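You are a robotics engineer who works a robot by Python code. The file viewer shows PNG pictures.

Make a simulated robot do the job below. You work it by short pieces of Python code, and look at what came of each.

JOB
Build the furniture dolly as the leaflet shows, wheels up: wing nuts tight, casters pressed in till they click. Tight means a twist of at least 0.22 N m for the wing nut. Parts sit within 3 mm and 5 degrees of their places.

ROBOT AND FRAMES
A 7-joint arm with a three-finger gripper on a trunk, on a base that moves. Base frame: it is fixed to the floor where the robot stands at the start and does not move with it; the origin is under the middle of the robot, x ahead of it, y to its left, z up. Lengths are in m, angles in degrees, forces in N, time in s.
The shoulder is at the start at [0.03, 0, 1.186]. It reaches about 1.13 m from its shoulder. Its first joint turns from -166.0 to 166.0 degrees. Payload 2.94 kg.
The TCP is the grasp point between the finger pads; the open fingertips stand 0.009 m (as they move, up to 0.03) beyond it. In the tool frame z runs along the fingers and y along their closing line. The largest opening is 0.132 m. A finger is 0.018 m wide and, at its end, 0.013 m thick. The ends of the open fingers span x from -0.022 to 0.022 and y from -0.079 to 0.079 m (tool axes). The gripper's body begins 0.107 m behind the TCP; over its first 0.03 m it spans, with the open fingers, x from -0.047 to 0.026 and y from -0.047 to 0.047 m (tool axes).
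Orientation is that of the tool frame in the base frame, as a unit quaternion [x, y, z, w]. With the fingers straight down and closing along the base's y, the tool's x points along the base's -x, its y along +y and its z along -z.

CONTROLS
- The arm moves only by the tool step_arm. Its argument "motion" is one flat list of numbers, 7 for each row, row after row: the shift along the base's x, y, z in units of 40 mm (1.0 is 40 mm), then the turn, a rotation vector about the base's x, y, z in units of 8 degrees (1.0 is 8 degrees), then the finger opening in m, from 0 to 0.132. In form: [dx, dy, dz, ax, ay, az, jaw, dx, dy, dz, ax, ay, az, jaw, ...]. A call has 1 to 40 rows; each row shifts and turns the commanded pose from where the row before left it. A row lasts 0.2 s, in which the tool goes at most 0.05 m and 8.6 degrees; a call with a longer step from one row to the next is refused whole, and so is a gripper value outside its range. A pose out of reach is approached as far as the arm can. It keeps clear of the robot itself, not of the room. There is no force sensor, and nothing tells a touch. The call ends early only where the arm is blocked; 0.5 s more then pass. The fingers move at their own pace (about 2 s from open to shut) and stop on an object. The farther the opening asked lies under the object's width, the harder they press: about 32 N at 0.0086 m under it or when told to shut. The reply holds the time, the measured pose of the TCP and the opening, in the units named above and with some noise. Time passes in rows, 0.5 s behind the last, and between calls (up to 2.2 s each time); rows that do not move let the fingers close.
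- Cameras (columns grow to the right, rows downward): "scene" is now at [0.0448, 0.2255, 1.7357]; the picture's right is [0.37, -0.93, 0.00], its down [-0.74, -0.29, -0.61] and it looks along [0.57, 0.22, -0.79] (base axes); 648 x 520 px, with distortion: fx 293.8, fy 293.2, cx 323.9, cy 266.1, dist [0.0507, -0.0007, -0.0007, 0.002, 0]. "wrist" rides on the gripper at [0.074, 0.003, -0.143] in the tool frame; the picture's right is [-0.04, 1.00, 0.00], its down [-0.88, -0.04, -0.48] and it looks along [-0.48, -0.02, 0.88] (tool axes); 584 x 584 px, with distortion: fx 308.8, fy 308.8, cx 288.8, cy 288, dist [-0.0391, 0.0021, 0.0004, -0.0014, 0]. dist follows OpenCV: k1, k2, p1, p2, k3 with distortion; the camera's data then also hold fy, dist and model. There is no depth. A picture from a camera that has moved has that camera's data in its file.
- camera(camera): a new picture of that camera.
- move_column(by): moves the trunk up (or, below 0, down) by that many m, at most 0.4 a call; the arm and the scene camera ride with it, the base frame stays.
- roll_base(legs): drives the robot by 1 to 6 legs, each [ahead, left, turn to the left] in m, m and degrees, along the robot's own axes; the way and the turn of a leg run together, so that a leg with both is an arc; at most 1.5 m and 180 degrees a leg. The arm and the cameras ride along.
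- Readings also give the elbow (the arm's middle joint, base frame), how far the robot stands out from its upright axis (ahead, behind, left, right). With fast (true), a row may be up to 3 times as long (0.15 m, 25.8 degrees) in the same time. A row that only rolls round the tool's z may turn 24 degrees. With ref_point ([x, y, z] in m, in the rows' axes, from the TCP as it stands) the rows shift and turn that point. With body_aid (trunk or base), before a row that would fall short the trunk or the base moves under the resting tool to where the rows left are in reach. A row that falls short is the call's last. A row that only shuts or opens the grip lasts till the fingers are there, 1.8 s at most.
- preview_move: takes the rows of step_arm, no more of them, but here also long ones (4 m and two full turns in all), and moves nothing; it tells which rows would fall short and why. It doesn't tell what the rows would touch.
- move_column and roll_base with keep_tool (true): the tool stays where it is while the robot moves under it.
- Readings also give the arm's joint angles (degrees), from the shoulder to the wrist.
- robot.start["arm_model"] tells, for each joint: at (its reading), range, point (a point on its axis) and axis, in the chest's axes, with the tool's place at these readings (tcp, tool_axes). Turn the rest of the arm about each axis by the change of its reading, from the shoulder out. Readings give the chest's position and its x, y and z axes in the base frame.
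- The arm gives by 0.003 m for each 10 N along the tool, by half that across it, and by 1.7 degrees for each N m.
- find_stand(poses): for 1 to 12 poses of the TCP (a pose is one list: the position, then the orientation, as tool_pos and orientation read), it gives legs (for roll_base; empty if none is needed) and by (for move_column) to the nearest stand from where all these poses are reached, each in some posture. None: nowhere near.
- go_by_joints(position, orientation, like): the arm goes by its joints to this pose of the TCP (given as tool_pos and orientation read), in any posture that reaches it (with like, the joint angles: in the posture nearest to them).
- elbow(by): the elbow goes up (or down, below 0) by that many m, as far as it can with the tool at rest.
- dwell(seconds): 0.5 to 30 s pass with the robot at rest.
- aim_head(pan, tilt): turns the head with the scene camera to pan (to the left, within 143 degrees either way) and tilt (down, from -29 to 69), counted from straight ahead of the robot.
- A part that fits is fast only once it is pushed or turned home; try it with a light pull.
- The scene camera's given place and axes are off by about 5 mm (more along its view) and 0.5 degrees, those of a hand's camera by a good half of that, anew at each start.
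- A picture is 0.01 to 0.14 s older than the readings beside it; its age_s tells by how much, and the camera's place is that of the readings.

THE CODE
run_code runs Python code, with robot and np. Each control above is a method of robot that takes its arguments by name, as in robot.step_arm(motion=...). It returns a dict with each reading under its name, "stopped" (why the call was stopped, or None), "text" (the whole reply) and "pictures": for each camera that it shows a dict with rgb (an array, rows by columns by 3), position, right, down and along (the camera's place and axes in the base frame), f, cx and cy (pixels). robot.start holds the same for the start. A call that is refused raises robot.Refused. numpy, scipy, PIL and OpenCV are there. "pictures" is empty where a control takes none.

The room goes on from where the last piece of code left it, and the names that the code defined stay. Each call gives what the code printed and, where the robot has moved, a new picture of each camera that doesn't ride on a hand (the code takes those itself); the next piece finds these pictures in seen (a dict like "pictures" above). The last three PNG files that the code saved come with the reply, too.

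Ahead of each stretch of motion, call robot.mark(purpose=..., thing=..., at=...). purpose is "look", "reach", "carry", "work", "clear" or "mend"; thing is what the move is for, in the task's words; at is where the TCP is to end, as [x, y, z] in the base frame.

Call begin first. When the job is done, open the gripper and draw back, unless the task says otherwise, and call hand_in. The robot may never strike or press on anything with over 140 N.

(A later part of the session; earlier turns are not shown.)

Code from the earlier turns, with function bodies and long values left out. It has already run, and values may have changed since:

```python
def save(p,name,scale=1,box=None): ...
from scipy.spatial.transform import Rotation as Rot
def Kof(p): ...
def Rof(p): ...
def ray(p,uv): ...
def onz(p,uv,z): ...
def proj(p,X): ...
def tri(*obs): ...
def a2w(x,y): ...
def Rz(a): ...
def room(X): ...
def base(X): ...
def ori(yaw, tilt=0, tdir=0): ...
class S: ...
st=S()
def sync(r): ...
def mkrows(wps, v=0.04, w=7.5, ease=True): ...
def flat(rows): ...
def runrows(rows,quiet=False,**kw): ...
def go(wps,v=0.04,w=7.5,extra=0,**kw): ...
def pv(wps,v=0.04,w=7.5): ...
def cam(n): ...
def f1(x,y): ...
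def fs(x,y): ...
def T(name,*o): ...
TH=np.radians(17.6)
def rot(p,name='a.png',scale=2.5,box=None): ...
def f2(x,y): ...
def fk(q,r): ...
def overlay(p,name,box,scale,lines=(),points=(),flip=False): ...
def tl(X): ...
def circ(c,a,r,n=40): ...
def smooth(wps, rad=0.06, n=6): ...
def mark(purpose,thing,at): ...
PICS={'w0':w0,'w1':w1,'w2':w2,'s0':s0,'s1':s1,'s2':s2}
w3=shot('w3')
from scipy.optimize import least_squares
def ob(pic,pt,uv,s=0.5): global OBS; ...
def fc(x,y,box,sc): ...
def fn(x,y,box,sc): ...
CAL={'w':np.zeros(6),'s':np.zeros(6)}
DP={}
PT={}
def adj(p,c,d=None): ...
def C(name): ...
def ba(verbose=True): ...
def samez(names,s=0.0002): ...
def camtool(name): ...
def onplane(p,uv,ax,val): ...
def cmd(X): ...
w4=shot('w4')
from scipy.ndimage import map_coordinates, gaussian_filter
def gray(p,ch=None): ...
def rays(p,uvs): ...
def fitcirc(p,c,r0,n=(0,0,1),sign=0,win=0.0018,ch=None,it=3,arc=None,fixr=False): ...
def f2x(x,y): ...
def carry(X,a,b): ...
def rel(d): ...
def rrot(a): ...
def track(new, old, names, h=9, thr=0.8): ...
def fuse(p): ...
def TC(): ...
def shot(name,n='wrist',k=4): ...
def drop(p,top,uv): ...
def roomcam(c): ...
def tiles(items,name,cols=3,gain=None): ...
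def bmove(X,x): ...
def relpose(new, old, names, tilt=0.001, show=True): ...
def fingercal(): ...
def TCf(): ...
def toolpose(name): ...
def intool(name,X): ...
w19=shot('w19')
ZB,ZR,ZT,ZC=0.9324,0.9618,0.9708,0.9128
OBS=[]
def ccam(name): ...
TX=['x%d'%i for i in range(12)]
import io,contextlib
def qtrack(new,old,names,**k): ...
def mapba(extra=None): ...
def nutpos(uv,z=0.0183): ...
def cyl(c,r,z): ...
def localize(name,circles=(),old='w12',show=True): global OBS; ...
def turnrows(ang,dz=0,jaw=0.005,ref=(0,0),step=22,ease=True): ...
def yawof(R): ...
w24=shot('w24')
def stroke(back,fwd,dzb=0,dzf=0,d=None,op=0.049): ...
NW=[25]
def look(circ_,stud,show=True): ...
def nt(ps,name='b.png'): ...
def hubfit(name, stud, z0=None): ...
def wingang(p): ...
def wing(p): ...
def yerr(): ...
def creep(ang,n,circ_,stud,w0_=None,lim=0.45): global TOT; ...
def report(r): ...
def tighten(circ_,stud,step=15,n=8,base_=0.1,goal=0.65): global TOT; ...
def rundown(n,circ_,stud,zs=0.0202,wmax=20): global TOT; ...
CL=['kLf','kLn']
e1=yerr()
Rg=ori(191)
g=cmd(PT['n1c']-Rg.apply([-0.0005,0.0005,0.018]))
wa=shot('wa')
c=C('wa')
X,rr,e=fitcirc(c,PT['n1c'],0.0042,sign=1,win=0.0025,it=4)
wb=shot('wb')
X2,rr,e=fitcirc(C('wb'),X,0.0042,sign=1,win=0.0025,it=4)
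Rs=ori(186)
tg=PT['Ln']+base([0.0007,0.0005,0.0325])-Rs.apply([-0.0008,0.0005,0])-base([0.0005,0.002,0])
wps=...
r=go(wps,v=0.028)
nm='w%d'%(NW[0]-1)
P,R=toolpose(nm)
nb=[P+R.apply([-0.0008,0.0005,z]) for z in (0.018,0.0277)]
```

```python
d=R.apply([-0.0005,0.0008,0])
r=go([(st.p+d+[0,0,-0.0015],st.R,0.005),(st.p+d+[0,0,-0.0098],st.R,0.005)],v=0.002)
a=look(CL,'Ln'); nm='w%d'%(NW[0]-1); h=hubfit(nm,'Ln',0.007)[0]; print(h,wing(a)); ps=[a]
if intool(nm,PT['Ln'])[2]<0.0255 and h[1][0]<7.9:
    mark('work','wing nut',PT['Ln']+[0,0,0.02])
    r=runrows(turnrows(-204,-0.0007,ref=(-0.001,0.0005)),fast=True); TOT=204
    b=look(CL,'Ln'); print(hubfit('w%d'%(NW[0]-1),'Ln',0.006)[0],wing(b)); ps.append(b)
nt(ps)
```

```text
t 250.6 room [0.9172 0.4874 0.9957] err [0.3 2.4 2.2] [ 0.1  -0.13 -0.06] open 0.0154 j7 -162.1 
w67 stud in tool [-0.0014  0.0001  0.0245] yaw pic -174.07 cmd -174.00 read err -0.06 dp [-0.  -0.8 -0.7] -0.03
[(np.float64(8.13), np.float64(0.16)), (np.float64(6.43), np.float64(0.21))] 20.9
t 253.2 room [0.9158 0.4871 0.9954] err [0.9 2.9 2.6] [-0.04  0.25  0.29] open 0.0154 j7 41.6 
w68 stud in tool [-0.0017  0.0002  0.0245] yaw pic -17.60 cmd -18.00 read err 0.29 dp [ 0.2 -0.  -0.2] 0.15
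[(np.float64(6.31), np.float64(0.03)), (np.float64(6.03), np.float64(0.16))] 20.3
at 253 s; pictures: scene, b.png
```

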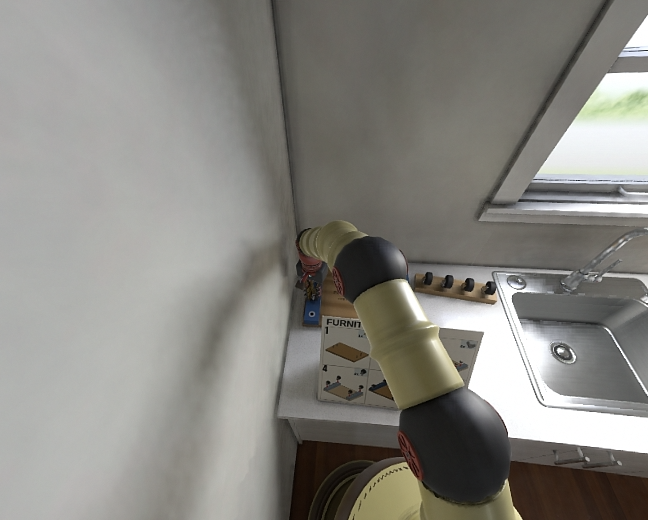

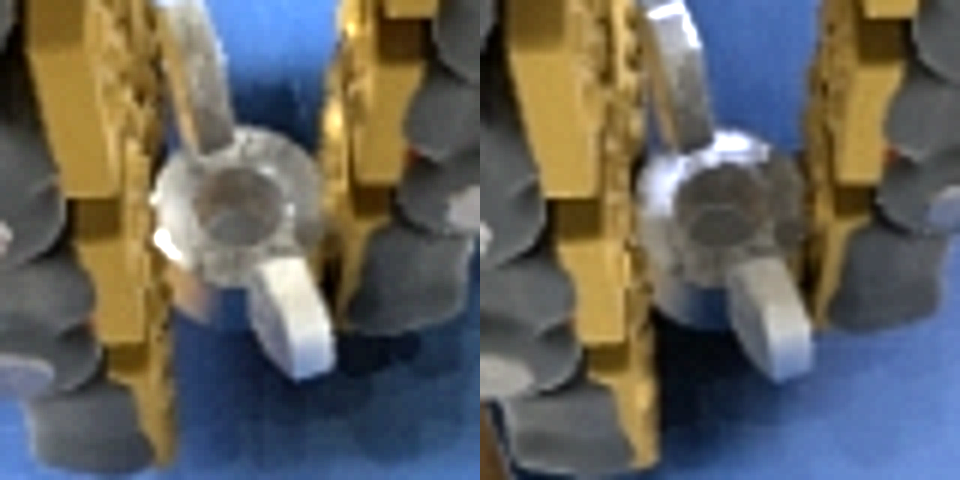

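```python
H0=206.9; nstroke=0; ps=[]
def nuttotal(w): return H0-(yawof(st.R)+w)+180*nstroke
for i in range(6):
    nm='w%d'%(NW[0]-1); w=wing(PICS[nm]); y=yawof(st.R); P,R=toolpose(nm); s_=intool(nm,PT['Ln'])
    d=R.apply([s_[0]-0.0003,s_[1]-0.0005,0])*[1,1,0] if i==0 else None
    top=min(y+w+180,187); stroke(top-y,top+4,dzb=-0.003 if i==0 else 0,d=d); nstroke+=1
    p=look(CL,'Ln'); ps.append(p); w=wing(p); TOT=nuttotal(w)
    h=hubfit('w%d'%(NW[0]-1),'Ln',0.0018+max(0,1440-TOT)/360*0.00125)[0]; print('   total %.0f'%TOT,'height',float(h[0][0]),float(h[1][0]),'wing',w)
    if st.r['stopped'] or yerr()>0.6 or abs(w)>14 or abs(st.r['opening']-0.0152)>0.001: print('stop'); break
with contextlib.redirect_stdout(io.StringIO()): tiles([(p,(295,314),24,5) for p in ps],'b.png',cols=6)
```

```text
t 260.0 room [0.9167 0.4863 0.9894] err [-0.1  2.8 -0.4] [0.02 0.11 0.54] open 0.0152 j7 27.2 
w69 stud in tool [-0.0008  0.0008  0.0178] yaw pic -3.37 cmd -4.00 read err 0.54 dp [-0.  -0.2 -1.2] 0.1
   total 391 height 6.78 5.68 wing 0.0
t 266.7 room [0.9164 0.4862 0.9895] err [-0.4  2.7 -0.3] [0.02 0.11 0.41] open 0.0152 j7 27.2 
w70 stud in tool [0.     0.0008 0.0176] yaw pic -3.40 cmd -4.00 read err 0.41 dp [ 1.1 -0.4 -1. ] 0.16
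   total 568 height 5.86 5.07 wing 2.7
t 273.6 room [0.9144 0.4876 0.9901] err [-2.4  4.2  0.3] [-0.05  0.36 -0.05] open 0.0152 j7 27.4 
w71 stud in tool [-0.0008  0.0008  0.0176] yaw pic -3.87 cmd -4.00 read err -0.05 dp [ 1.9 -1.3 -1.5] 0.17
   total 750 height 5.06 3.89 wing 0.6
t 280.2 room [0.9142 0.4878 0.9903] err [-2.6  4.4  0.5] [-0.27  0.4  -0.16] open 0.0159 j7 28.0 
w72 stud in tool [-0.001   0.0007  0.018 ] yaw pic -3.97 cmd -4.00 read err -0.16 dp [ 1.8 -1.3 -1.3] 0.11
   total 930 height 4.66 3.78 wing 1.0
t 287.2 room [0.9143 0.4877 0.9902] err [-2.6  4.2  0.4] [-0.03  0.47 -0.16] open 0.0159 j7 27.7 
w73 stud in tool [-0.0011  0.0008  0.0182] yaw pic -4.03 cmd -4.00 read err -0.16 dp [ 1.9 -1.1 -1.2] 0.1
   total 1111 height 4.47 3.17 wing -0.2
t 293.9 room [0.9147 0.4875 0.9902] err [-2.1  4.1  0.4] [-0.03  0.47 -0.05] open 0.0153 j7 27.4 
w74 stud in tool [-0.0005  0.0008  0.0178] yaw pic -3.87 cmd -4.00 read err -0.05 dp [ 1.7 -1.2 -1.9] 0.1
   total 1291 height 3.35 2.04 wing -0.2
at 294 s; pictures: scene, b.png
```

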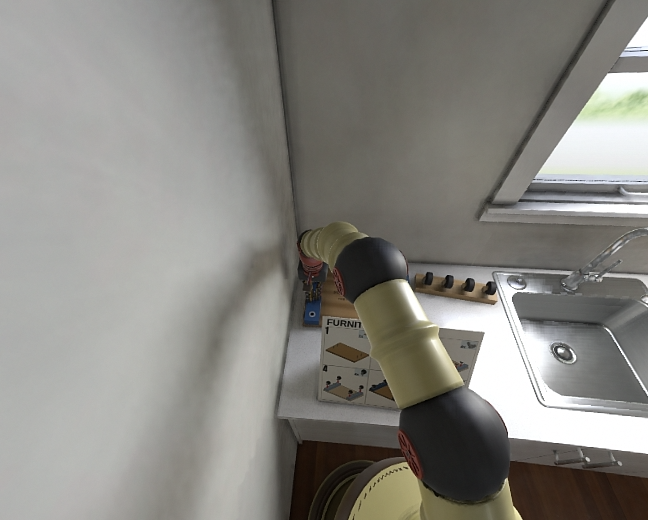

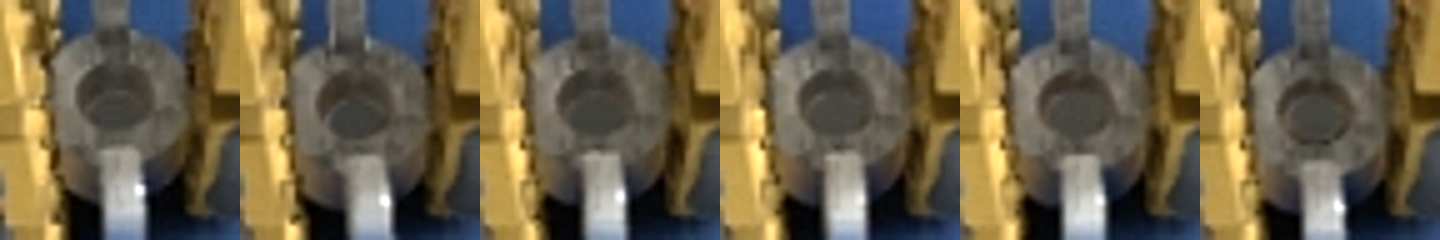

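```python
stroke(180,138,dzb=0.0018); nstroke+=1; a=look(CL,'Ln'); w=wing(a); TOT=round(nuttotal(w)); print(TOT,w); ps=[a]
if yerr()<0.7 and w<8:
    ps+=tighten(CL,'Ln',step=16,n=2,base_=0.0,goal=0.7)
    if yerr()<0.7: ps+=tighten(CL,'Ln',step=8,n=4,base_=0.0,goal=0.8)
nt(ps[-4:])
```

```text
t 300.1 room [0.9163 0.4869 0.9909] err [-0.7  3.  -0.7] [-0.23 -0.04 -0.06] open 0.0153 j7 -13.9 
w75 stud in tool [-0.0002  0.0008  0.0189] yaw pic 38.10 cmd 38.00 read err -0.06 dp [ 0.8 -0.2 -1.4] 0.14
1428 0.8
w76 stud in tool [-0.0002  0.0009  0.0191] yaw pic 22.33 cmd 22.00 read err 0.13 dp [ 1.  -0.2 -0.9] 0.19
   total 1444 wing 1.0 open 0.0153
w77 stud in tool [-0.0003  0.0008  0.0191] yaw pic 6.40 cmd 6.00 read err 0.30 dp [ 1.  -0.3 -1.2] 0.07
   total 1460 wing 4.2 open 0.0153
w78 stud in tool [-0.0001  0.0006  0.0191] yaw pic -1.42 cmd -2.00 read err 0.50 dp [ 1.  -0.3 -0.9] 0.13
   total 1468 wing 10.8 open 0.0153
w79 stud in tool [-0.0002  0.0006  0.0192] yaw pic -9.50 cmd -10.00 read err 0.54 dp [ 1.3 -0.1 -1.1] -0.02
   total 1476 wing 17.9 open 0.0153
w80 stud in tool [-0.0004  0.0004  0.0196] yaw pic -17.36 cmd -18.00 read err 0.51 dp [ 0.9 -0.4 -0.6] 0.12
   total 1484 wing 20.5 open 0.0153
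w81 stud in tool [-0.0006  0.0002  0.0197] yaw pic -24.99 cmd -26.00 read err 0.83 dp [ 0.9  0.3 -0.6] 0.15
   total 1492 wing 21.9 open 0.0153
at 304 s; pictures: scene, b.png
```

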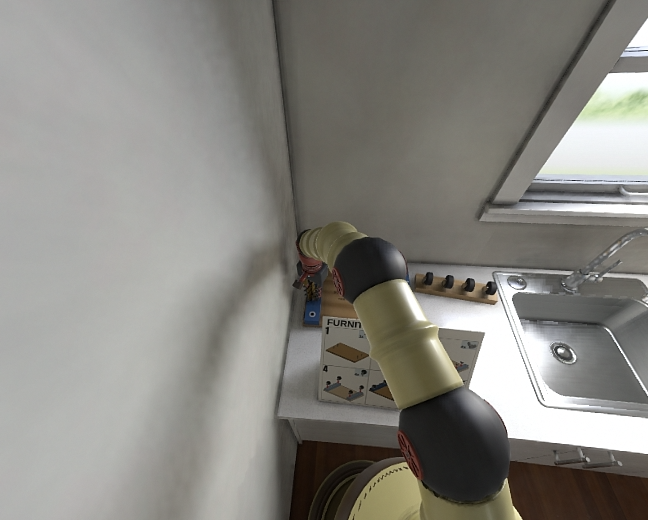

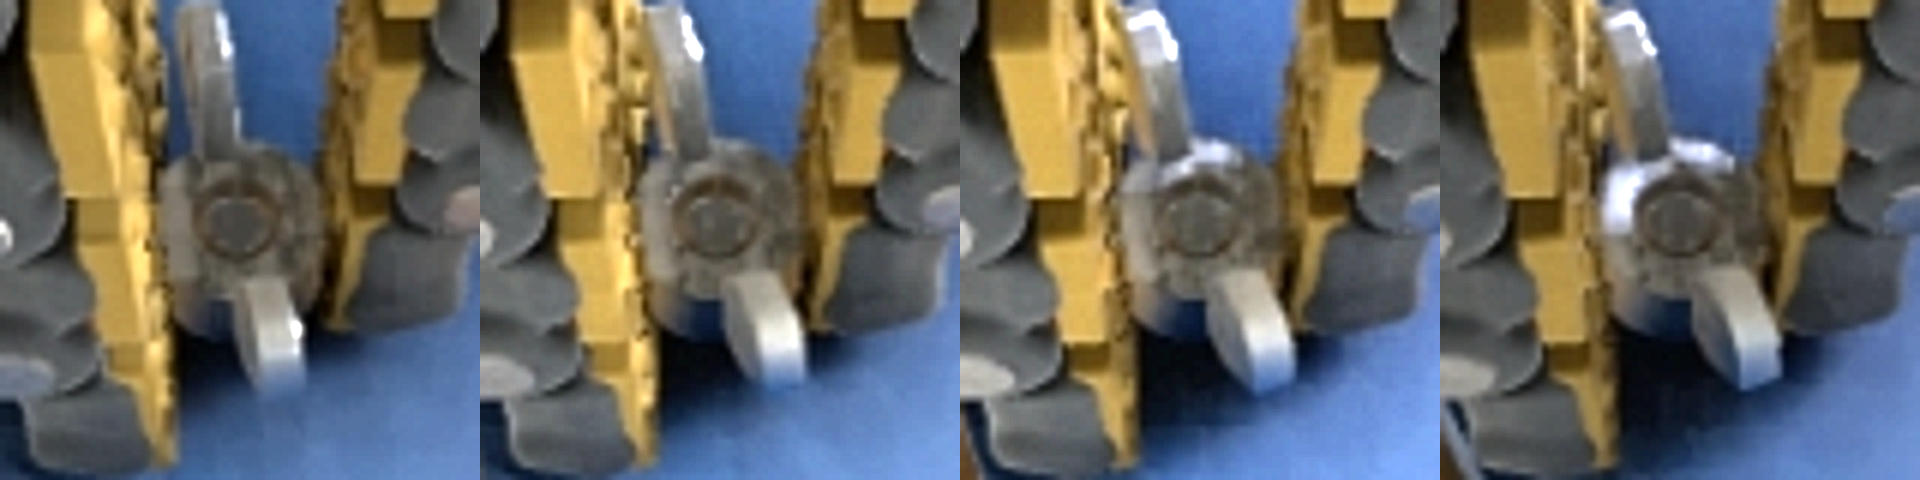

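```python
tighten(CL,'Ln',step=3,n=1); e1=yerr()
mark('clear','wing nut',st.p+[0,0,0.04])
r=runrows([[0]*6+[0.042]]); a=look(CL,'Ln'); print('twist',(e1-yerr())/1.7,hubfit('w%d'%(NW[0]-1),'Ln',0.002)[0])
tiles([(w4,(500,200),110,4),(w19,(110,455),110,4)],'a.png')
tiles([(w3,(445,370),110,4),(w24,(110,350),110,4)],'b.png')
```

```text
w82 stud in tool [-0.0006  0.0002  0.0196] yaw pic -27.54 cmd -29.00 read err 1.30 dp [ 1.   0.5 -0.5] 0.16
   total 1495 wing 21.9 open 0.0152
t 305.4 room [0.9161 0.4855 0.992 ] err [-0.4  2.3  0.4] [-0.17  0.2   0.04] open 0.0421 j7 52.8 
w83 stud in tool [0.0012 0.0006 0.0215] yaw pic -28.92 cmd -29.00 read err 0.04 dp [ 1.7 -0.1 -0.1] 0.05
twist 0.7446033654516686 [(np.float64(2.76), np.float64(0.23)), (np.float64(2.27), np.float64(0.28))]
tile box (390, 90) scale 4
tile box (0, 345) scale 4
tile box (335, 260) scale 4
tile box (0, 240) scale 4
at 305 s; pictures: scene, a.png, b.png
```

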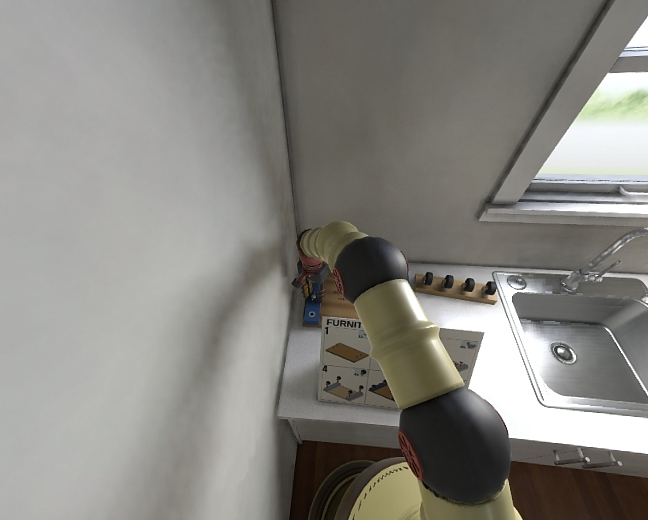

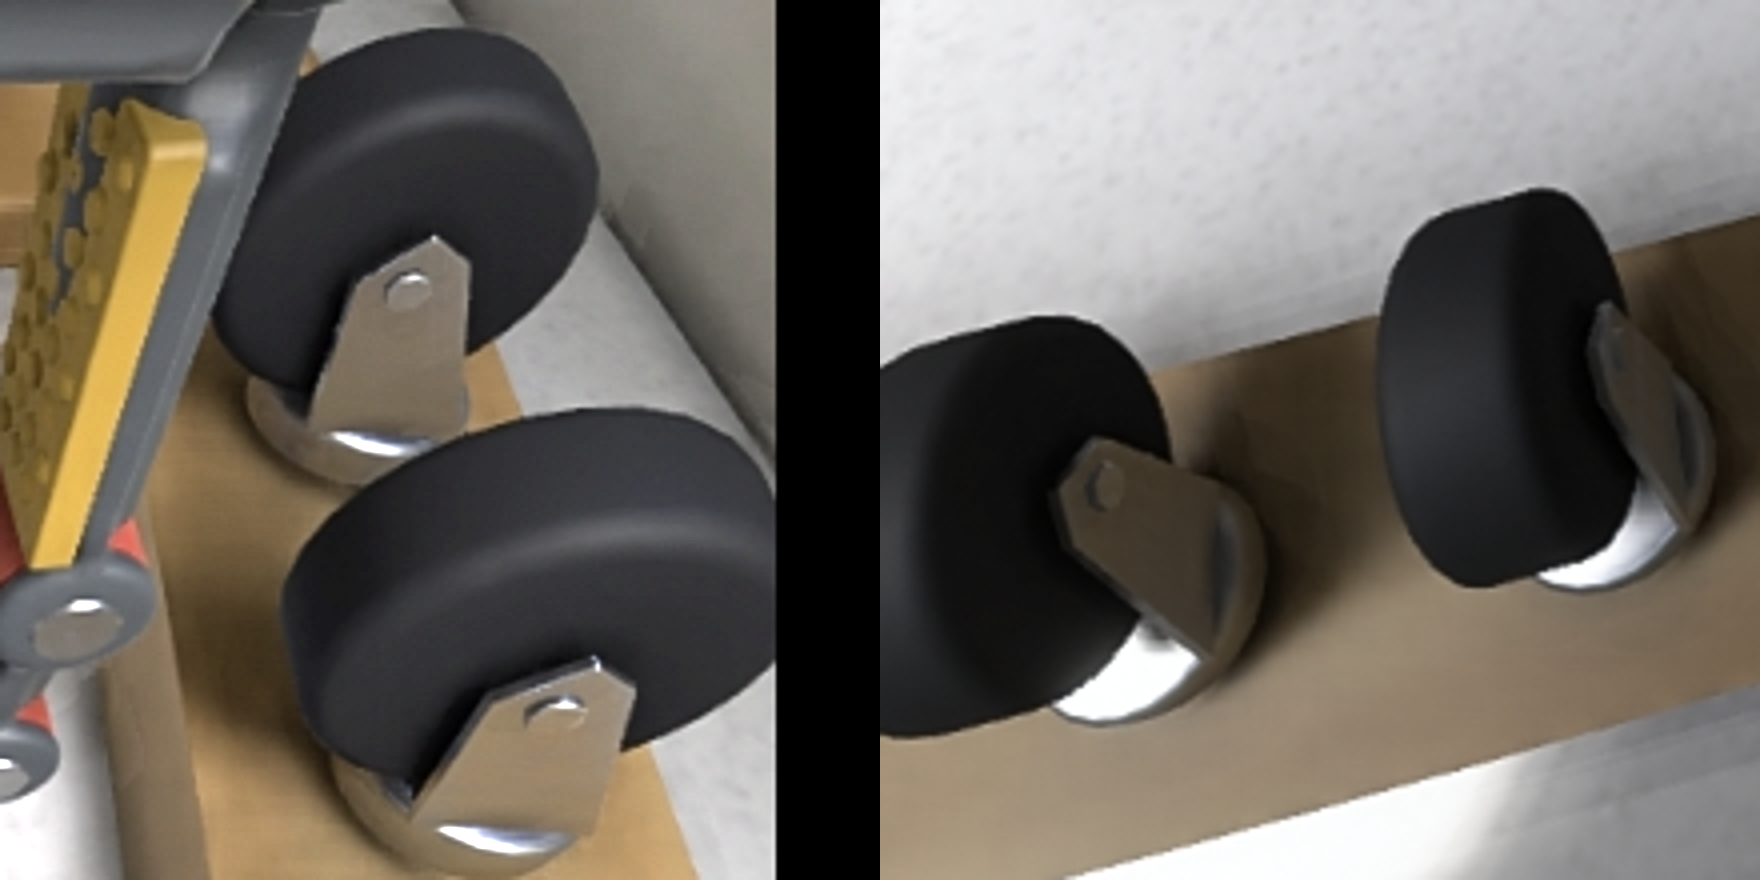

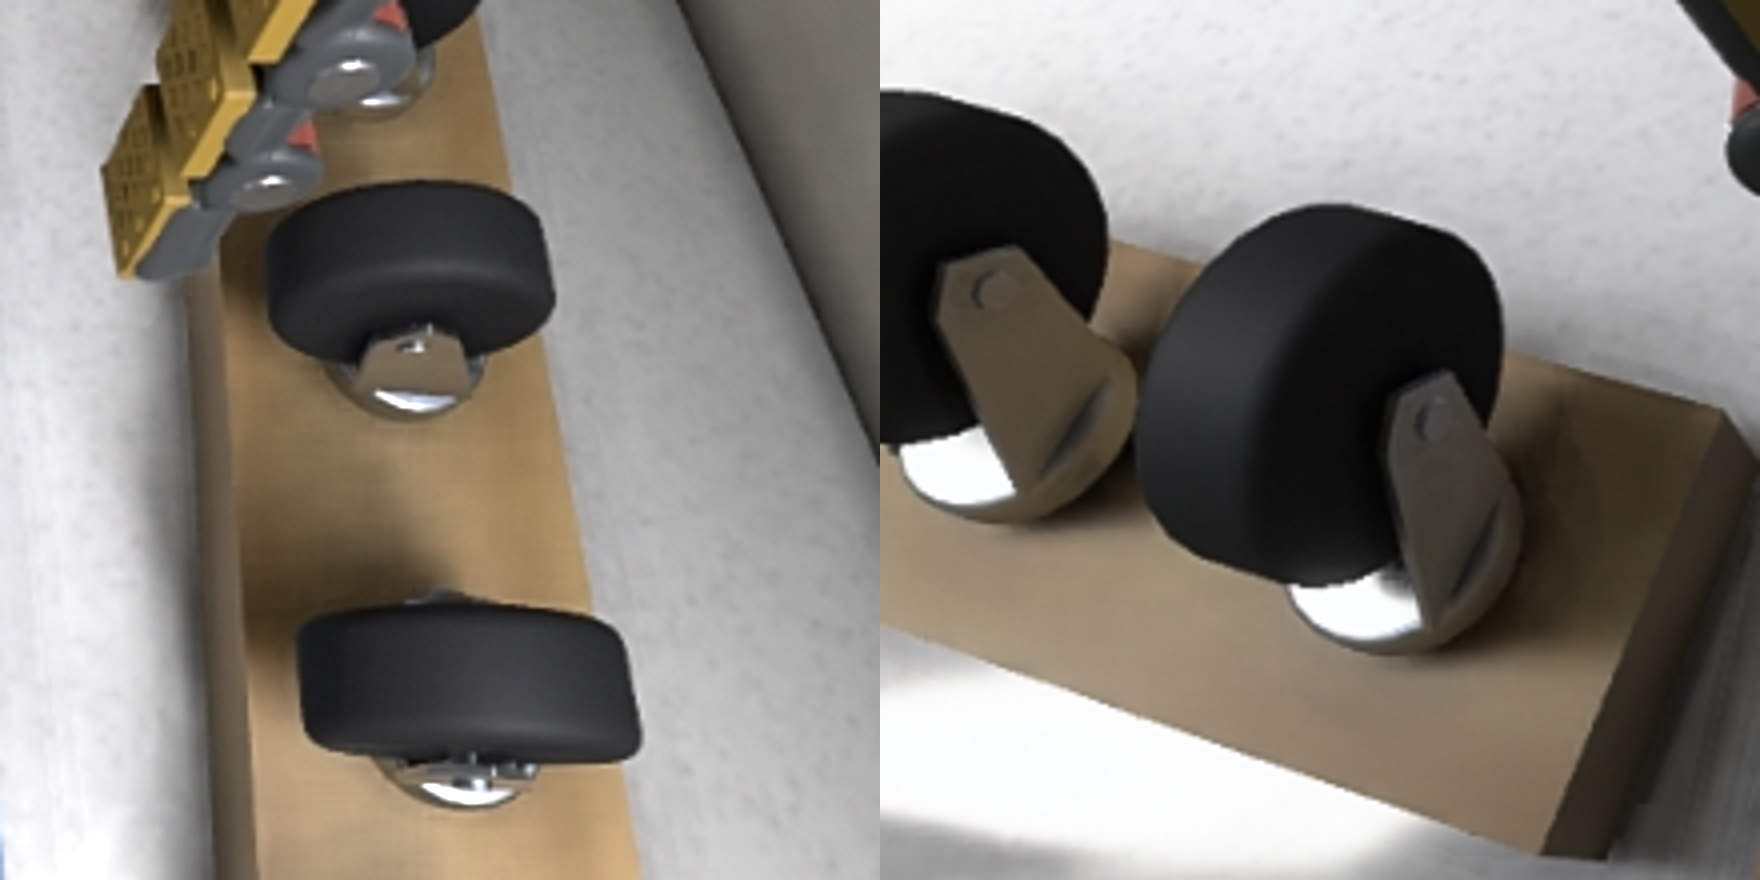

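```python
SIL=[];BOLT=[]
def addS(pic,box,sc,k,kind,pts,dx=0):
    for x,y in pts: SIL.append((pic,k,kind,fc(x-dx,y,box,sc)))
b=(390,90)
addS('w4',b,4,0,'w',[(330,62),(450,28),(540,62),(598,185),(560,280),(490,343),(222,325),(255,372)])
addS('w4',b,4,0,'c',[(248,405),(275,455),(335,484),(469,410)])
addS('w4',b,4,1,'w',[(283,620),(320,520),(450,436),(610,407),(720,432),(700,720),(305,720)])
addS('w4',b,4,1,'c',[(345,795),(400,852),(490,878),(560,858)])
b=(0,345)
addS('w19',b,4,1,'w',[(1050,315),(1125,350),(1167,430),(900,738),(1000,720),(1100,672),(900,352)],880)
addS('w19',b,4,1,'c',[(1110,726),(1200,682),(1266,565),(1235,492)],880)
addS('w19',b,4,0,'w',[(1540,187),(1440,213),(1392,280),(1378,380),(1400,500),(1470,586),(1590,555),(1605,240)],880)
addS('w19',b,4,0,'c',[(1595,592),(1670,558),(1714,470),(1695,400)],880)
b=(335,260)
addS('w3',b,4,1,'w',[(266,270),(300,212),(420,180),(520,200),(555,290),(520,338),(300,350)])
addS('w3',b,4,1,'c',[(335,385),(410,421),(478,385)])
addS('w3',b,4,2,'w',[(298,650),(340,611),(460,602),(600,620),(630,680),(625,760),(550,763),(330,748)])
addS('w3',b,4,2,'c',[(385,775),(465,809),(530,782),(440,589)])
b=(0,240)
addS('w24',b,4,0,'w',[(1335,204),(1240,245),(1165,340),(1137,440),(1175,540),(1310,585),(1450,238),(1503,340)],880)
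addS('w24',b,4,0,'c',[(1300,615),(1385,655),(1480,612),(1521,530)],880)
addS('w24',b,4,1,'w',[(920,92),(1040,127),(1108,235),(900,441)],880)
addS('w24',b,4,1,'c',[(915,485),(1000,523),(1095,478),(1136,400)],880)
for pic,b,k,sd,uv in [('w4',(390,90),0,-1,(408,289)),('w4',(390,90),1,-1,(560,713)),('w19',(0,345),1,1,(226,485)),('w19',(0,345),0,1,(738,360)),('w24',(0,240),1,1,(113,290)),('w24',(0,240),0,1,(553,421)),('w3',(335,260),1,-1,(415,346)),('w3',(335,260),2,-1,(468,760))]:
    BOLT.append((pic,k,sd,fc(*uv,b,4)))
b=(390,300)
addS('w2',b,7,3,'w',[(1075,217),(1130,235),(1151,300),(1130,365),(1075,383),(1010,350),(1015,245)])
addS('w2',b,7,2,'w',[(830,184),(880,200),(896,265),(880,330),(830,349),(770,320),(775,205)])
addS('w2',b,7,3,'c',[(942,315),(965,360)]); addS('w2',b,7,2,'c',[(711,280),(730,318)])
def sd_cyl(rho,ax,R_,h,f):
    a=rho-(R_-f); b=np.abs(ax)-(h-f); return np.minimum(np.maximum(a,b),0)+np.hypot(np.maximum(a,0),np.maximum(b,0))-f
ts=np.arange(0.10,0.80,0.0004)
def raymin(o,d,pos,psi,G,kind):
    t0=(np.r_[pos,0.96]-o)@d; X=o+d*(t0+np.arange(-0.07,0.07,0.0004))[:,None]-np.r_[pos,0]
    e=np.array([np.cos(psi),np.sin(psi),0]); n=np.array([-e[1],e[0],0])
    if kind=='w':
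        Y=X+G['t']*e-[0,0,G['za']]; return sd_cyl(np.hypot(Y@e,Y[:,2]),Y@n,G['R'],G['h'],G['f']).min()
    return sd_cyl(np.hypot(X[:,0],X[:,1]),X[:,2]-G['zc'],G['rc'],0.003,0.002).min()
keys=['t','za','R','h','f','zc','rc','b']; G0=[0.008,0.978,0.025,0.009,0.003,0.946,0.015,0.013]
RY=[(ray(roomcam(C(p)),uv),k,kind) for p,k,kind,uv in SIL]; pn=sorted({s[0] for s in SIL})
def resid(x):
    G=dict(zip(keys,x[:8])); cs=x[8:20].reshape(4,3); dpp=dict(zip(pn,x[20:].reshape(-1,3))); r=[]
    for ((o,d),k,kind),s_ in zip(RY,SIL): r.append(raymin(o+dpp[s_[0]],d,cs[k,:2],cs[k,2],G,kind)/0.0003)
    for p,k,sd,uv in BOLT:
        o,d=ray(roomcam(C(p)),uv); o=o+dpp[p]; e=np.array([np.cos(cs[k,2]),np.sin(cs[k,2]),0]); n=np.array([-e[1],e[0],0])
        X=np.r_[cs[k,:2],G['za']]-G['t']*e+sd*G['b']*n; r+=list(np.cross(X-o,d)/0.0004)
    r+=list(x[20:]/0.0007); r+=list((cs[:,2]-cs[:,2].mean())/0.01)
    r+=list((cs[2,:2]-2*cs[1,:2]+cs[0,:2])/0.0005)+list((cs[3,:2]-2*cs[2,:2]+cs[1,:2])/0.0005)
    return np.array(r)
x0=np.r_[G0,np.array([[1.032-0.008*k,0.062-0.068*k,-0.12] for k in range(4)]).ravel(),np.zeros(3*len(pn))]
sC=least_squares(resid,x0,x_scale=1e-3,loss='soft_l1',diff_step=None); G=dict(zip(keys,sC.x[:8])); CS=sC.x[8:20].reshape(4,3)
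print({k:round(float(v),4) for k,v in G.items()},np.sqrt(np.mean(sC.fun**2))); print(np.c_[CS[:,:2],np.degrees(CS[:,2])]); print(pn,sC.x[20:].reshape(-1,3)*1000)
X=tri((C('w24'),fc(1722-880,408,(0,240),4)),(C('w19'),f2x(463,792)),(C('w16'),f2x(897,384)),(C('w2'),fc(200,318,(390,300),7))); print('holder corner',room(X[0]),X[1])
print('socket bore',fitcirc(C('w24'),PT['kRf'],0.006,sign=1,win=0.001)[1])
```

```text
{'t': 0.0117, 'za': 0.9807, 'R': 0.0249, 'h': 0.0099, 'f': 0.0048, 'zc': 0.9484, 'rc': 0.0174, 'b': 0.0138} 1.681739396822105
[[ 1.0331  0.0618 -8.3145]
 [ 1.0242 -0.0093 -7.4017]
 [ 1.0152 -0.0807 -7.2406]
 [ 1.0063 -0.1525 -7.8696]]
['w19', 'w2', 'w24', 'w3', 'w4'] [[ 0.2583 -0.1231 -0.2634]
 [ 0.0201  0.5081 -0.8465]
 [ 0.0557 -0.181   1.0066]
 [-0.3023 -0.3979  0.2805]
 [-0.0455  0.2548 -0.0485]]
holder corner [1.0026 0.1025 0.9392] [0.0002, 0.0011, 0.0009, 0.0017]
socket bore 0.005801028675449532
at 305 s; pictures: none, as the robot has not moved
```

```python
PSI=-7.3
def cstem(k): return base(np.r_[CS[k,:2],0.94])
Rc=ori(PSI); st.off=base([0.002,0.003,0.0])
def cgrasp(k): 
    g=cstem(k)+Rc.apply([0.008,0,0]); g[2]=0.9865; return g
g=cmd(cgrasp(0))
wps=smooth([(rel([0,-0.003,0.06]),ori(-25),0.046),(cmd(base([0.96,0.28,1.06])),ori(-12),0.046),(g+[0,0,0.062],Rc,0.046)],[0.035,0.05])
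mark('reach','caster',cgrasp(0))
r=go(wps,v=0.04); print(r['joint angles'])
wd=shot('wd'); P,R=localize('wd',['kRf','kRn'])
def cmodel(pos,Rm):
    # outline curves of a caster whose stem axis passes pos (at holder-top level), Rm: x leads, z up
    T_=lambda X: np.array(pos)+np.array(X)@Rm.T
    L=[(T_(circ([0,0,G['zc']-0.94],[0,0,1],G['rc'])),'cyan')]
    for s_ in(-1,1):
        L.append((T_(circ([-G['t'],s_*(G['h']-G['f']),G['za']-0.94],[0,1,0],G['R'])),'red')); L.append((T_(circ([-G['t'],s_*G['h'],G['za']-0.94],[0,1,0],G['R']-G['f'])),'orange'))
    return L
overlay(C('wd'),'a.png',(60,150,480,420),3,cmodel(cstem(0),Rz(TH+np.radians(PSI)))+cmodel(cstem(1),Rz(TH+np.radians(PSI))),flip=True)
```

```text
t 308.7 room [1.022  0.0607 1.0509] err [-1.2  0.9  2.4] [-0.42  0.21  0.14] open 0.0464 j7 -2.9 
[-7.3, 49.3, 20.0, 54.9, -0.5, 55.5, -2.9]
wd dp [ 1.4  1.2 -1.6] [ 0.   -0.01 -0.11] rms 0.08
features ['x8', 'x9', 'x10', 'x11', 'kRf']
at 309 s; pictures: scene, a.png
```

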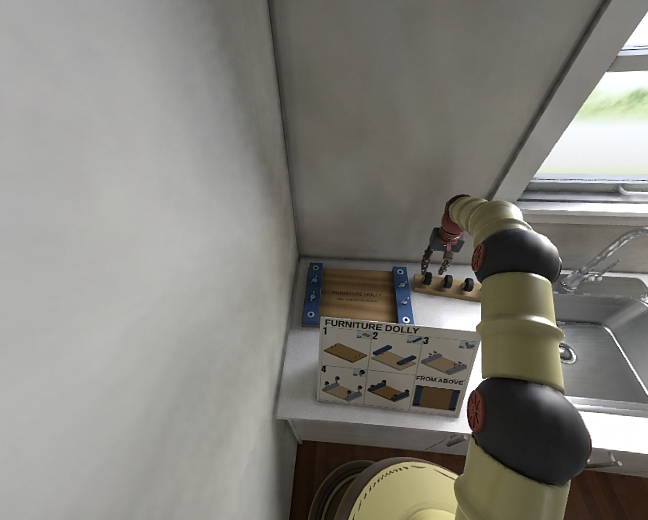

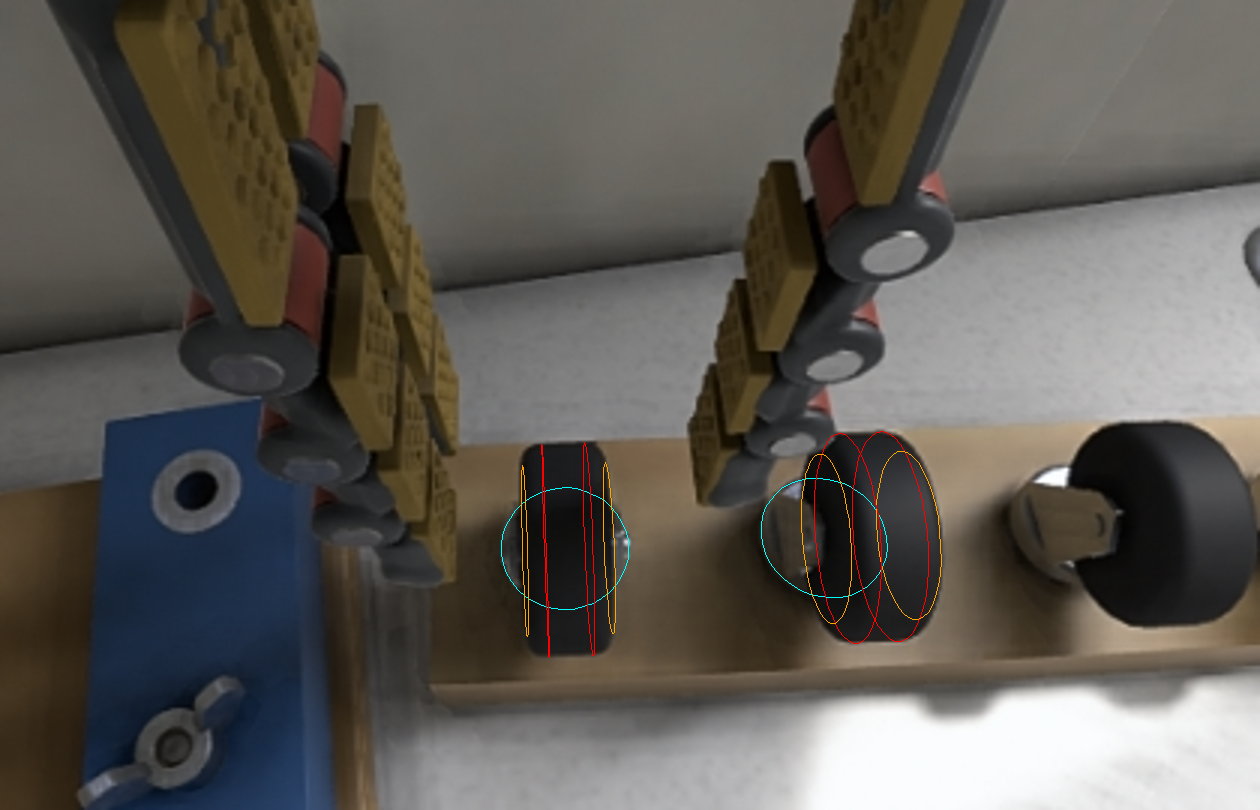

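```python
d=cgrasp(0)-P; print(room(d))
Rg=rrot([0.3,-0.15,0])
r=go([(st.p+d*[1,1,0.3],Rg,0.044),(st.p+d,Rg,0.044,0.015)],v=0.02)
we=shot('we'); Pe,Re=localize('we',['kRf'],show=False); print('before',intool('we',cstem(0)),room(np.degrees((Re*Rc.inv()).as_rotvec())))
r=runrows([[0]*6+[0.012]])
wf=shot('wf'); Pf,Rf_=localize('wf',['kRf'],show=False); print('after',intool('wf',cstem(0)),room(np.degrees((Rf_*Rc.inv()).as_rotvec())),[o[1] for o in OBS if o[0]=='wf'])
overlay(C('wf'),'a.png',(60,170,480,440),3,cmodel(cstem(0),Rz(TH+np.radians(PSI)))+cmodel(cstem(1),Rz(TH+np.radians(PSI))),flip=True)
```

```text
[ 0.0024  0.001  -0.0626]
t 310.4 room [1.0257 0.0622 0.9869] err [0.1 1.4 1. ] [-0.24 -0.1   0.03] open 0.0445 j7 -3.2 
before [-0.008   0.001   0.0467] [-0.0552 -0.2612  0.0514]
t 311.6 room [1.0258 0.0617 0.9869] err [0.1 1.  1. ] [-0.32  0.04  0.03] open 0.0268 j7 -3.3 
after [-0.0079  0.0015  0.0467] [-0.1095 -0.1554  0.0519] ['kRf']
at 312 s; pictures: scene, a.png
```

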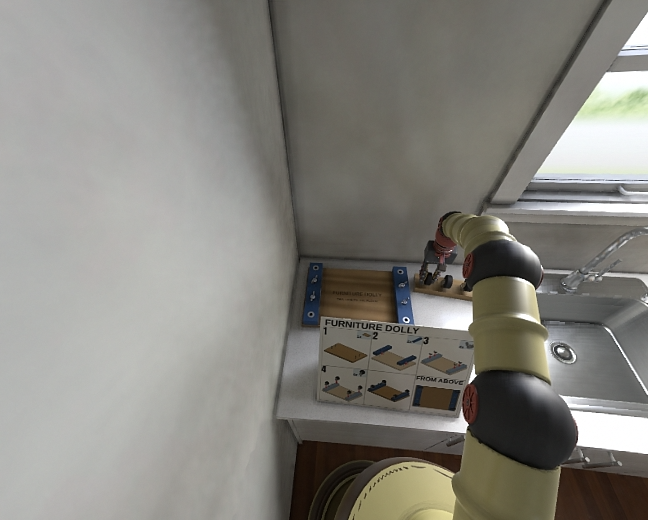

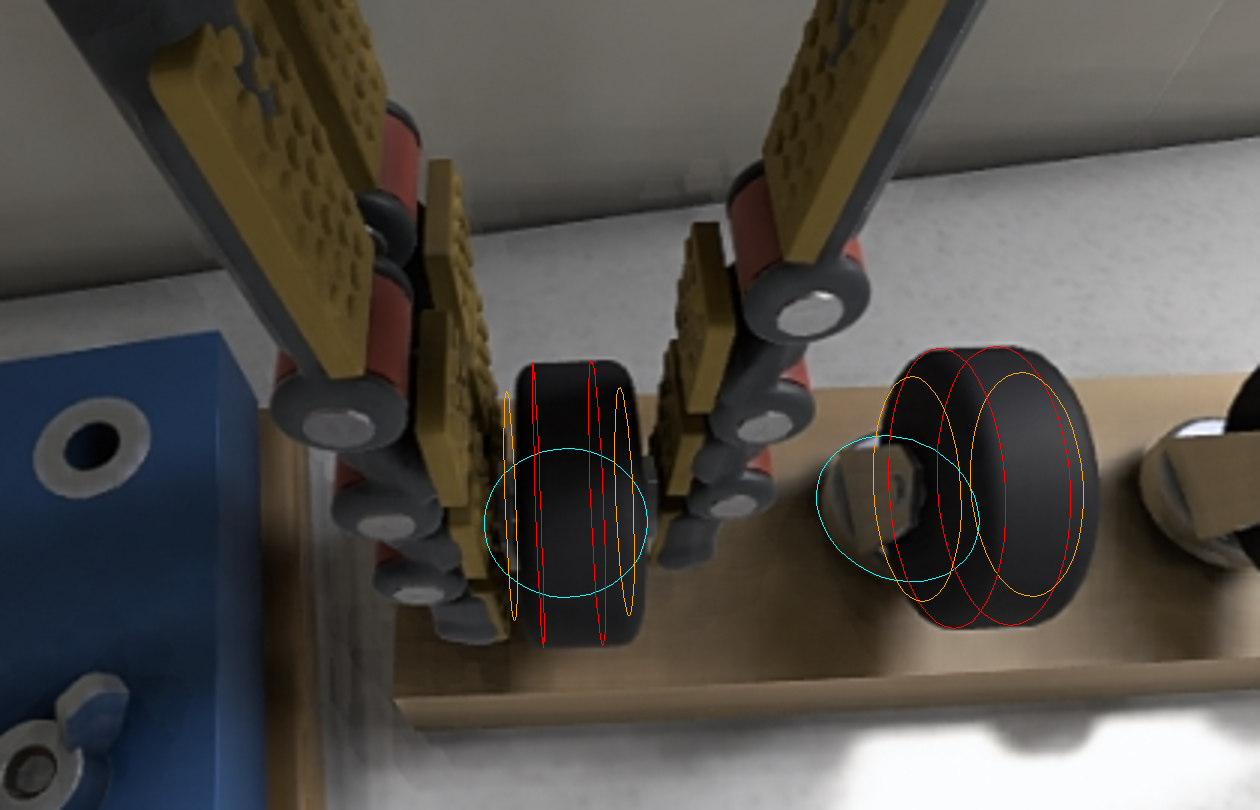

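```python
mark('carry','caster',PT['kLn']+[0,0,0.047])
r=go([(rel([0,0.0008,0.03]),st.R,0.012,0.012),(rel([0,0.0008,0.07]),st.R,0.012,0.025)])
wg=shot('wg'); sg=shot('sg','scene'); Pg,Rg_=localize('wg',['kRf'],show=False)
with contextlib.redirect_stdout(io.StringIO()): tiles([(we,(297,315),75,4),(wf,(297,315),75,4),(wg,(297,315),75,4)],'a.png')
save(sg,'b.png',8,(400,240,500,310))
```

```text
t 313.9 room [1.0268 0.0627 1.058 ] err [1.2 1.1 2.1] [-0.32  0.04  0.03] open 0.0268 j7 -3.1
at 314 s; pictures: scene, a.png, b.png
```

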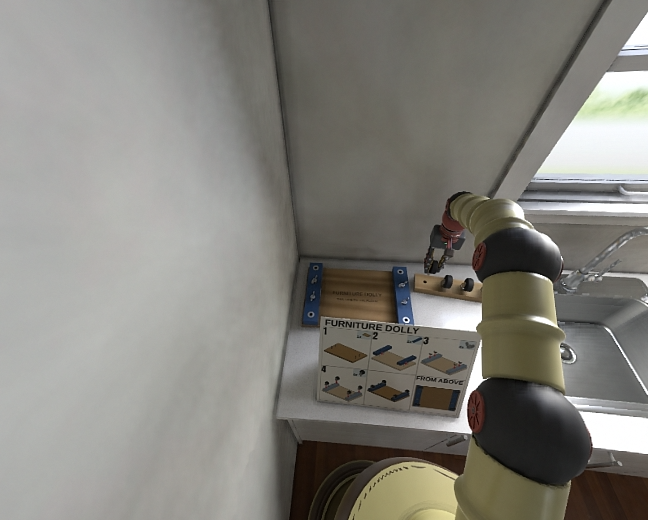

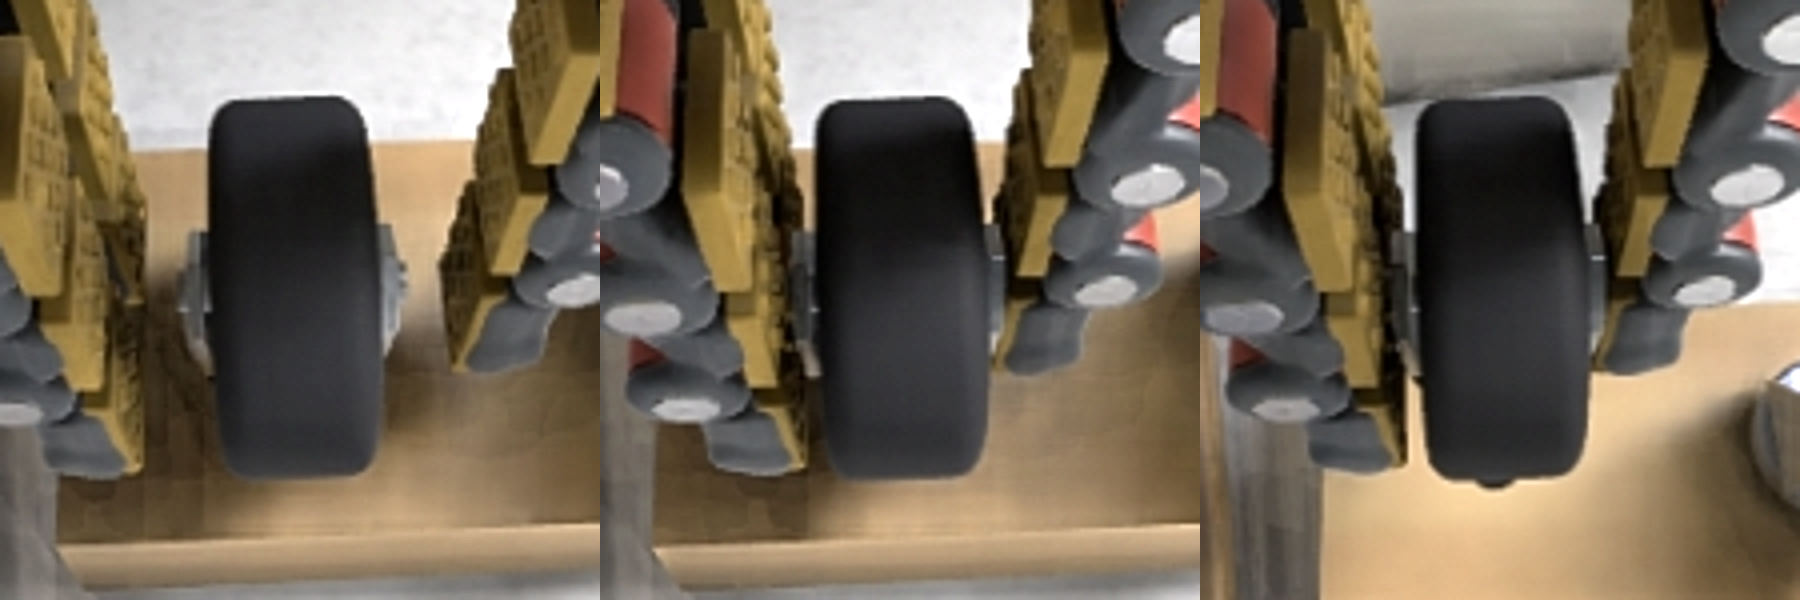

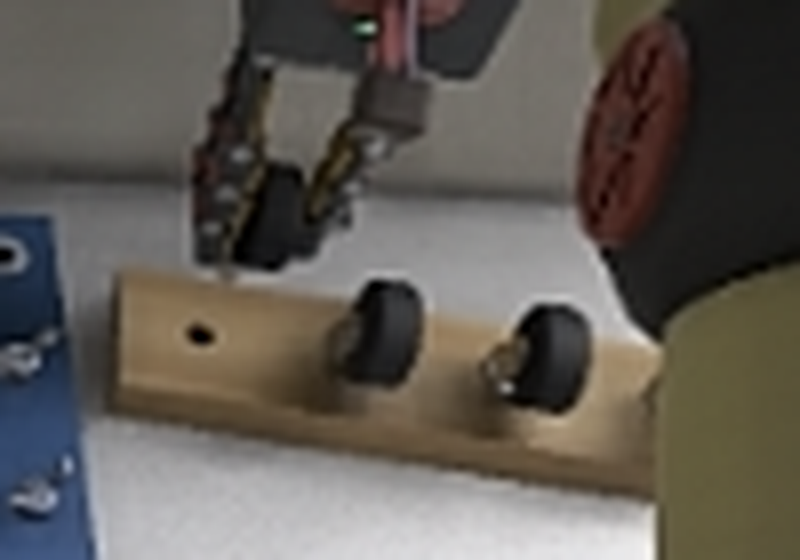

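```python
def wheelfit(p,z=0.006):
    g=gaussian_filter(np.rot90(gray(p),2),0.6); t=TCf(); pts=[]
    def edge(a,b):
        s=np.linspace(0,1,121); X=np.array(a,float)+(np.array(b,float)-a)*s[:,None]; v=map_coordinates(g,[X[:,1],X[:,0]],order=3); d=np.gradient(np.log(v+8)); return X[d.argmax()]
    for x in (290,296,302): pts.append(edge((x,272),(x,257))); pts.append(edge((x+2,352),(x+2,368)))
    for y in (276,282,288,338,344,350): 
        o=(y-310)*0.04; pts.append(edge((282+o,y),(271.5+o,y))); pts.append(edge((311+o,y),(322+o,y)))
    rs=[ray(t,(583-x,583-y)) for x,y in pts]; tt=np.arange(0.12,0.21,0.0002)
    def f(v):
        out=[]
        for o,d in rs:
            Y=(o+d*tt[:,None]-[v[0],v[1],v[2]])@Rz(v[3]); out.append(sd_cyl(np.hypot(Y[:,0],Y[:,2]),Y[:,1],0.025,v[4],0.004).min()/0.0002)
        return np.r_[out,(v[2]-z)/0.0003]
    s=least_squares(f,[0.0037,0,z,0,0.0103],x_scale=1e-3,loss='soft_l1'); return s.x,np.sqrt(np.mean(s.fun**2))
for p in (we,wf,wg): print(wheelfit(p))
print('hole edge',room(onz(C('wg'),fc(295,488,(222,240),4),0.94)),room(cstem(0)))
print('stem tip z',drop(adj(sg,CAL['s']),Pg+Rg_.apply([-0.008,0,0.07]),fn(228,276,(400,240),8)),Pg[2])
acc={k:[] for k in('kLn','kLf','kRn','kRf')}
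for nm in ['w%d'%i for i in list(range(41,50))+list(range(60,84))]:
    ks=[o for o in OBS if o[0]==nm and o[1] in acc]; nx=[o[1] for o in OBS if o[0]==nm and o[1] in TX]
    if len(nx)<4 or not ks: continue
    old=DP[nm].copy(); relpose(nm,None,nx,show=False)
    for o in ks: acc[o[1]].append(room(onz(C(nm),o[2],ZR)-PT[o[1]])[:2]*1000)
    DP[nm]=old
for k,v in acc.items(): print(k,len(v),np.round(v,1).tolist())
```

```text
(array([ 0.0036,  0.0005,  0.0063, -0.0062,  0.0097]), np.float64(3.2357521643160267))
(array([ 0.0038, -0.0003,  0.0063,  0.0057,  0.0097]), np.float64(3.430430577360104))
(array([ 0.0043, -0.0003,  0.0058, -0.0005,  0.0095]), np.float64(0.9338839638496697))
hole edge [1.0283 0.0627 0.94  ] [1.0331 0.0618 0.94  ]
stem tip z (np.float64(0.9900715686238845), np.float64(4.5762303539495195e-05)) 1.0570197535236479
kLn 20 [[0.0, -0.4], [-0.0, -0.2], [0.1, 0.0], [-0.1, -0.3], [-0.0, -0.5], [0.2, -0.3], [0.2, -0.2], [0.4, -0.3], [0.4, -0.4], [0.1, -0.2], [0.1, -0.2], [0.3, -0.3], [0.2, -0.1], [0.2, -0.0], [0.2, -0.2], [0.3, -0.2], [0.2, -0.4], [0.2, -0.3], [0.3, -0.3], [0.2, -0.3]]
kLf 17 [[-0.2, -0.1], [0.1, -0.1], [0.0, -0.1], [-0.1, -0.1], [-0.0, -0.1], [0.0, -0.1], [0.7, -0.1], [0.3, -0.3], [0.4, -0.2], [0.9, 0.0], [0.9, 0.1], [0.6, -0.1], [0.7, -0.4], [0.9, -0.0], [0.6, -0.1], [0.5, -0.2], [0.4, -0.2]]
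kRn 8 [[-0.0, -0.2], [0.0, -0.3], [0.1, -0.3], [-0.0, -0.4], [-0.0, -0.3], [-0.1, -0.1], [0.0, 0.0], [0.1, -0.1]]
kRf 7 [[0.1, -0.2], [0.4, -0.2], [-0.0, -0.1], [-0.1, -0.0], [-0.3, 0.1], [-0.5, 0.1], [-0.3, 0.2]]
at 314 s; pictures: none, as the robot has not moved
```

```python
for k,dv in dict(kLn=(0.2,-0.25),kLf=(0.4,-0.1),kRn=(0,-0.2)).items(): PT[k]=PT[k]+base([dv[0]/1000,dv[1]/1000,0])
ST=np.array([-0.0078,-0.0003,0.0467])
R90=Rot.from_rotvec(base(np.radians([0.1,0,0])))*ori(90)
st.off=base([0.001,0.0028,0.001])
tg=cmd(PT['kLn']+[0,0,0.0305]-R90.apply(ST))
wps=smooth([(cmd(base([0.98,0.17,1.082])),ori(20),0.012),(tg+[0,0,0.035],R90,0.012),(tg,R90,0.012,0.015)],[0.06,0.03])
r=go(wps,v=0.04); print(r['joint angles'])
a=look(CL,'kLn'); nm='w%d'%(NW[0]-1); print([o[1] for o in OBS if o[0]==nm],wheelfit(a)); P,R=toolpose(nm); print(room(np.degrees((R*ori(90).inv()).as_rotvec())))
rot(a,scale=1.5)
```

```text
t 318.5 room [0.8489 0.477  1.038 ] err [0.6 0.9 0. ] [-0.12 -0.16  0.06] open 0.0268 j7 -64.6 
[-43.1, 30.9, 31.1, 76.8, 0.1, 40.6, -64.6]
w84 stud in tool [-0.0103  0.0001  0.0755] yaw pic 89.99 cmd 90.00 read err 0.06 dp [ 0.1 -0.  -1. ] -0.01
['kLf', 'x0', 'x1', 'x4', 'x5'] (array([ 0.0038, -0.0004,  0.0064,  0.0075,  0.0098]), np.float64(0.7154244001467948))
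[ 0.0585 -0.1678 -0.0063]
at 319 s; pictures: scene, a.png
```

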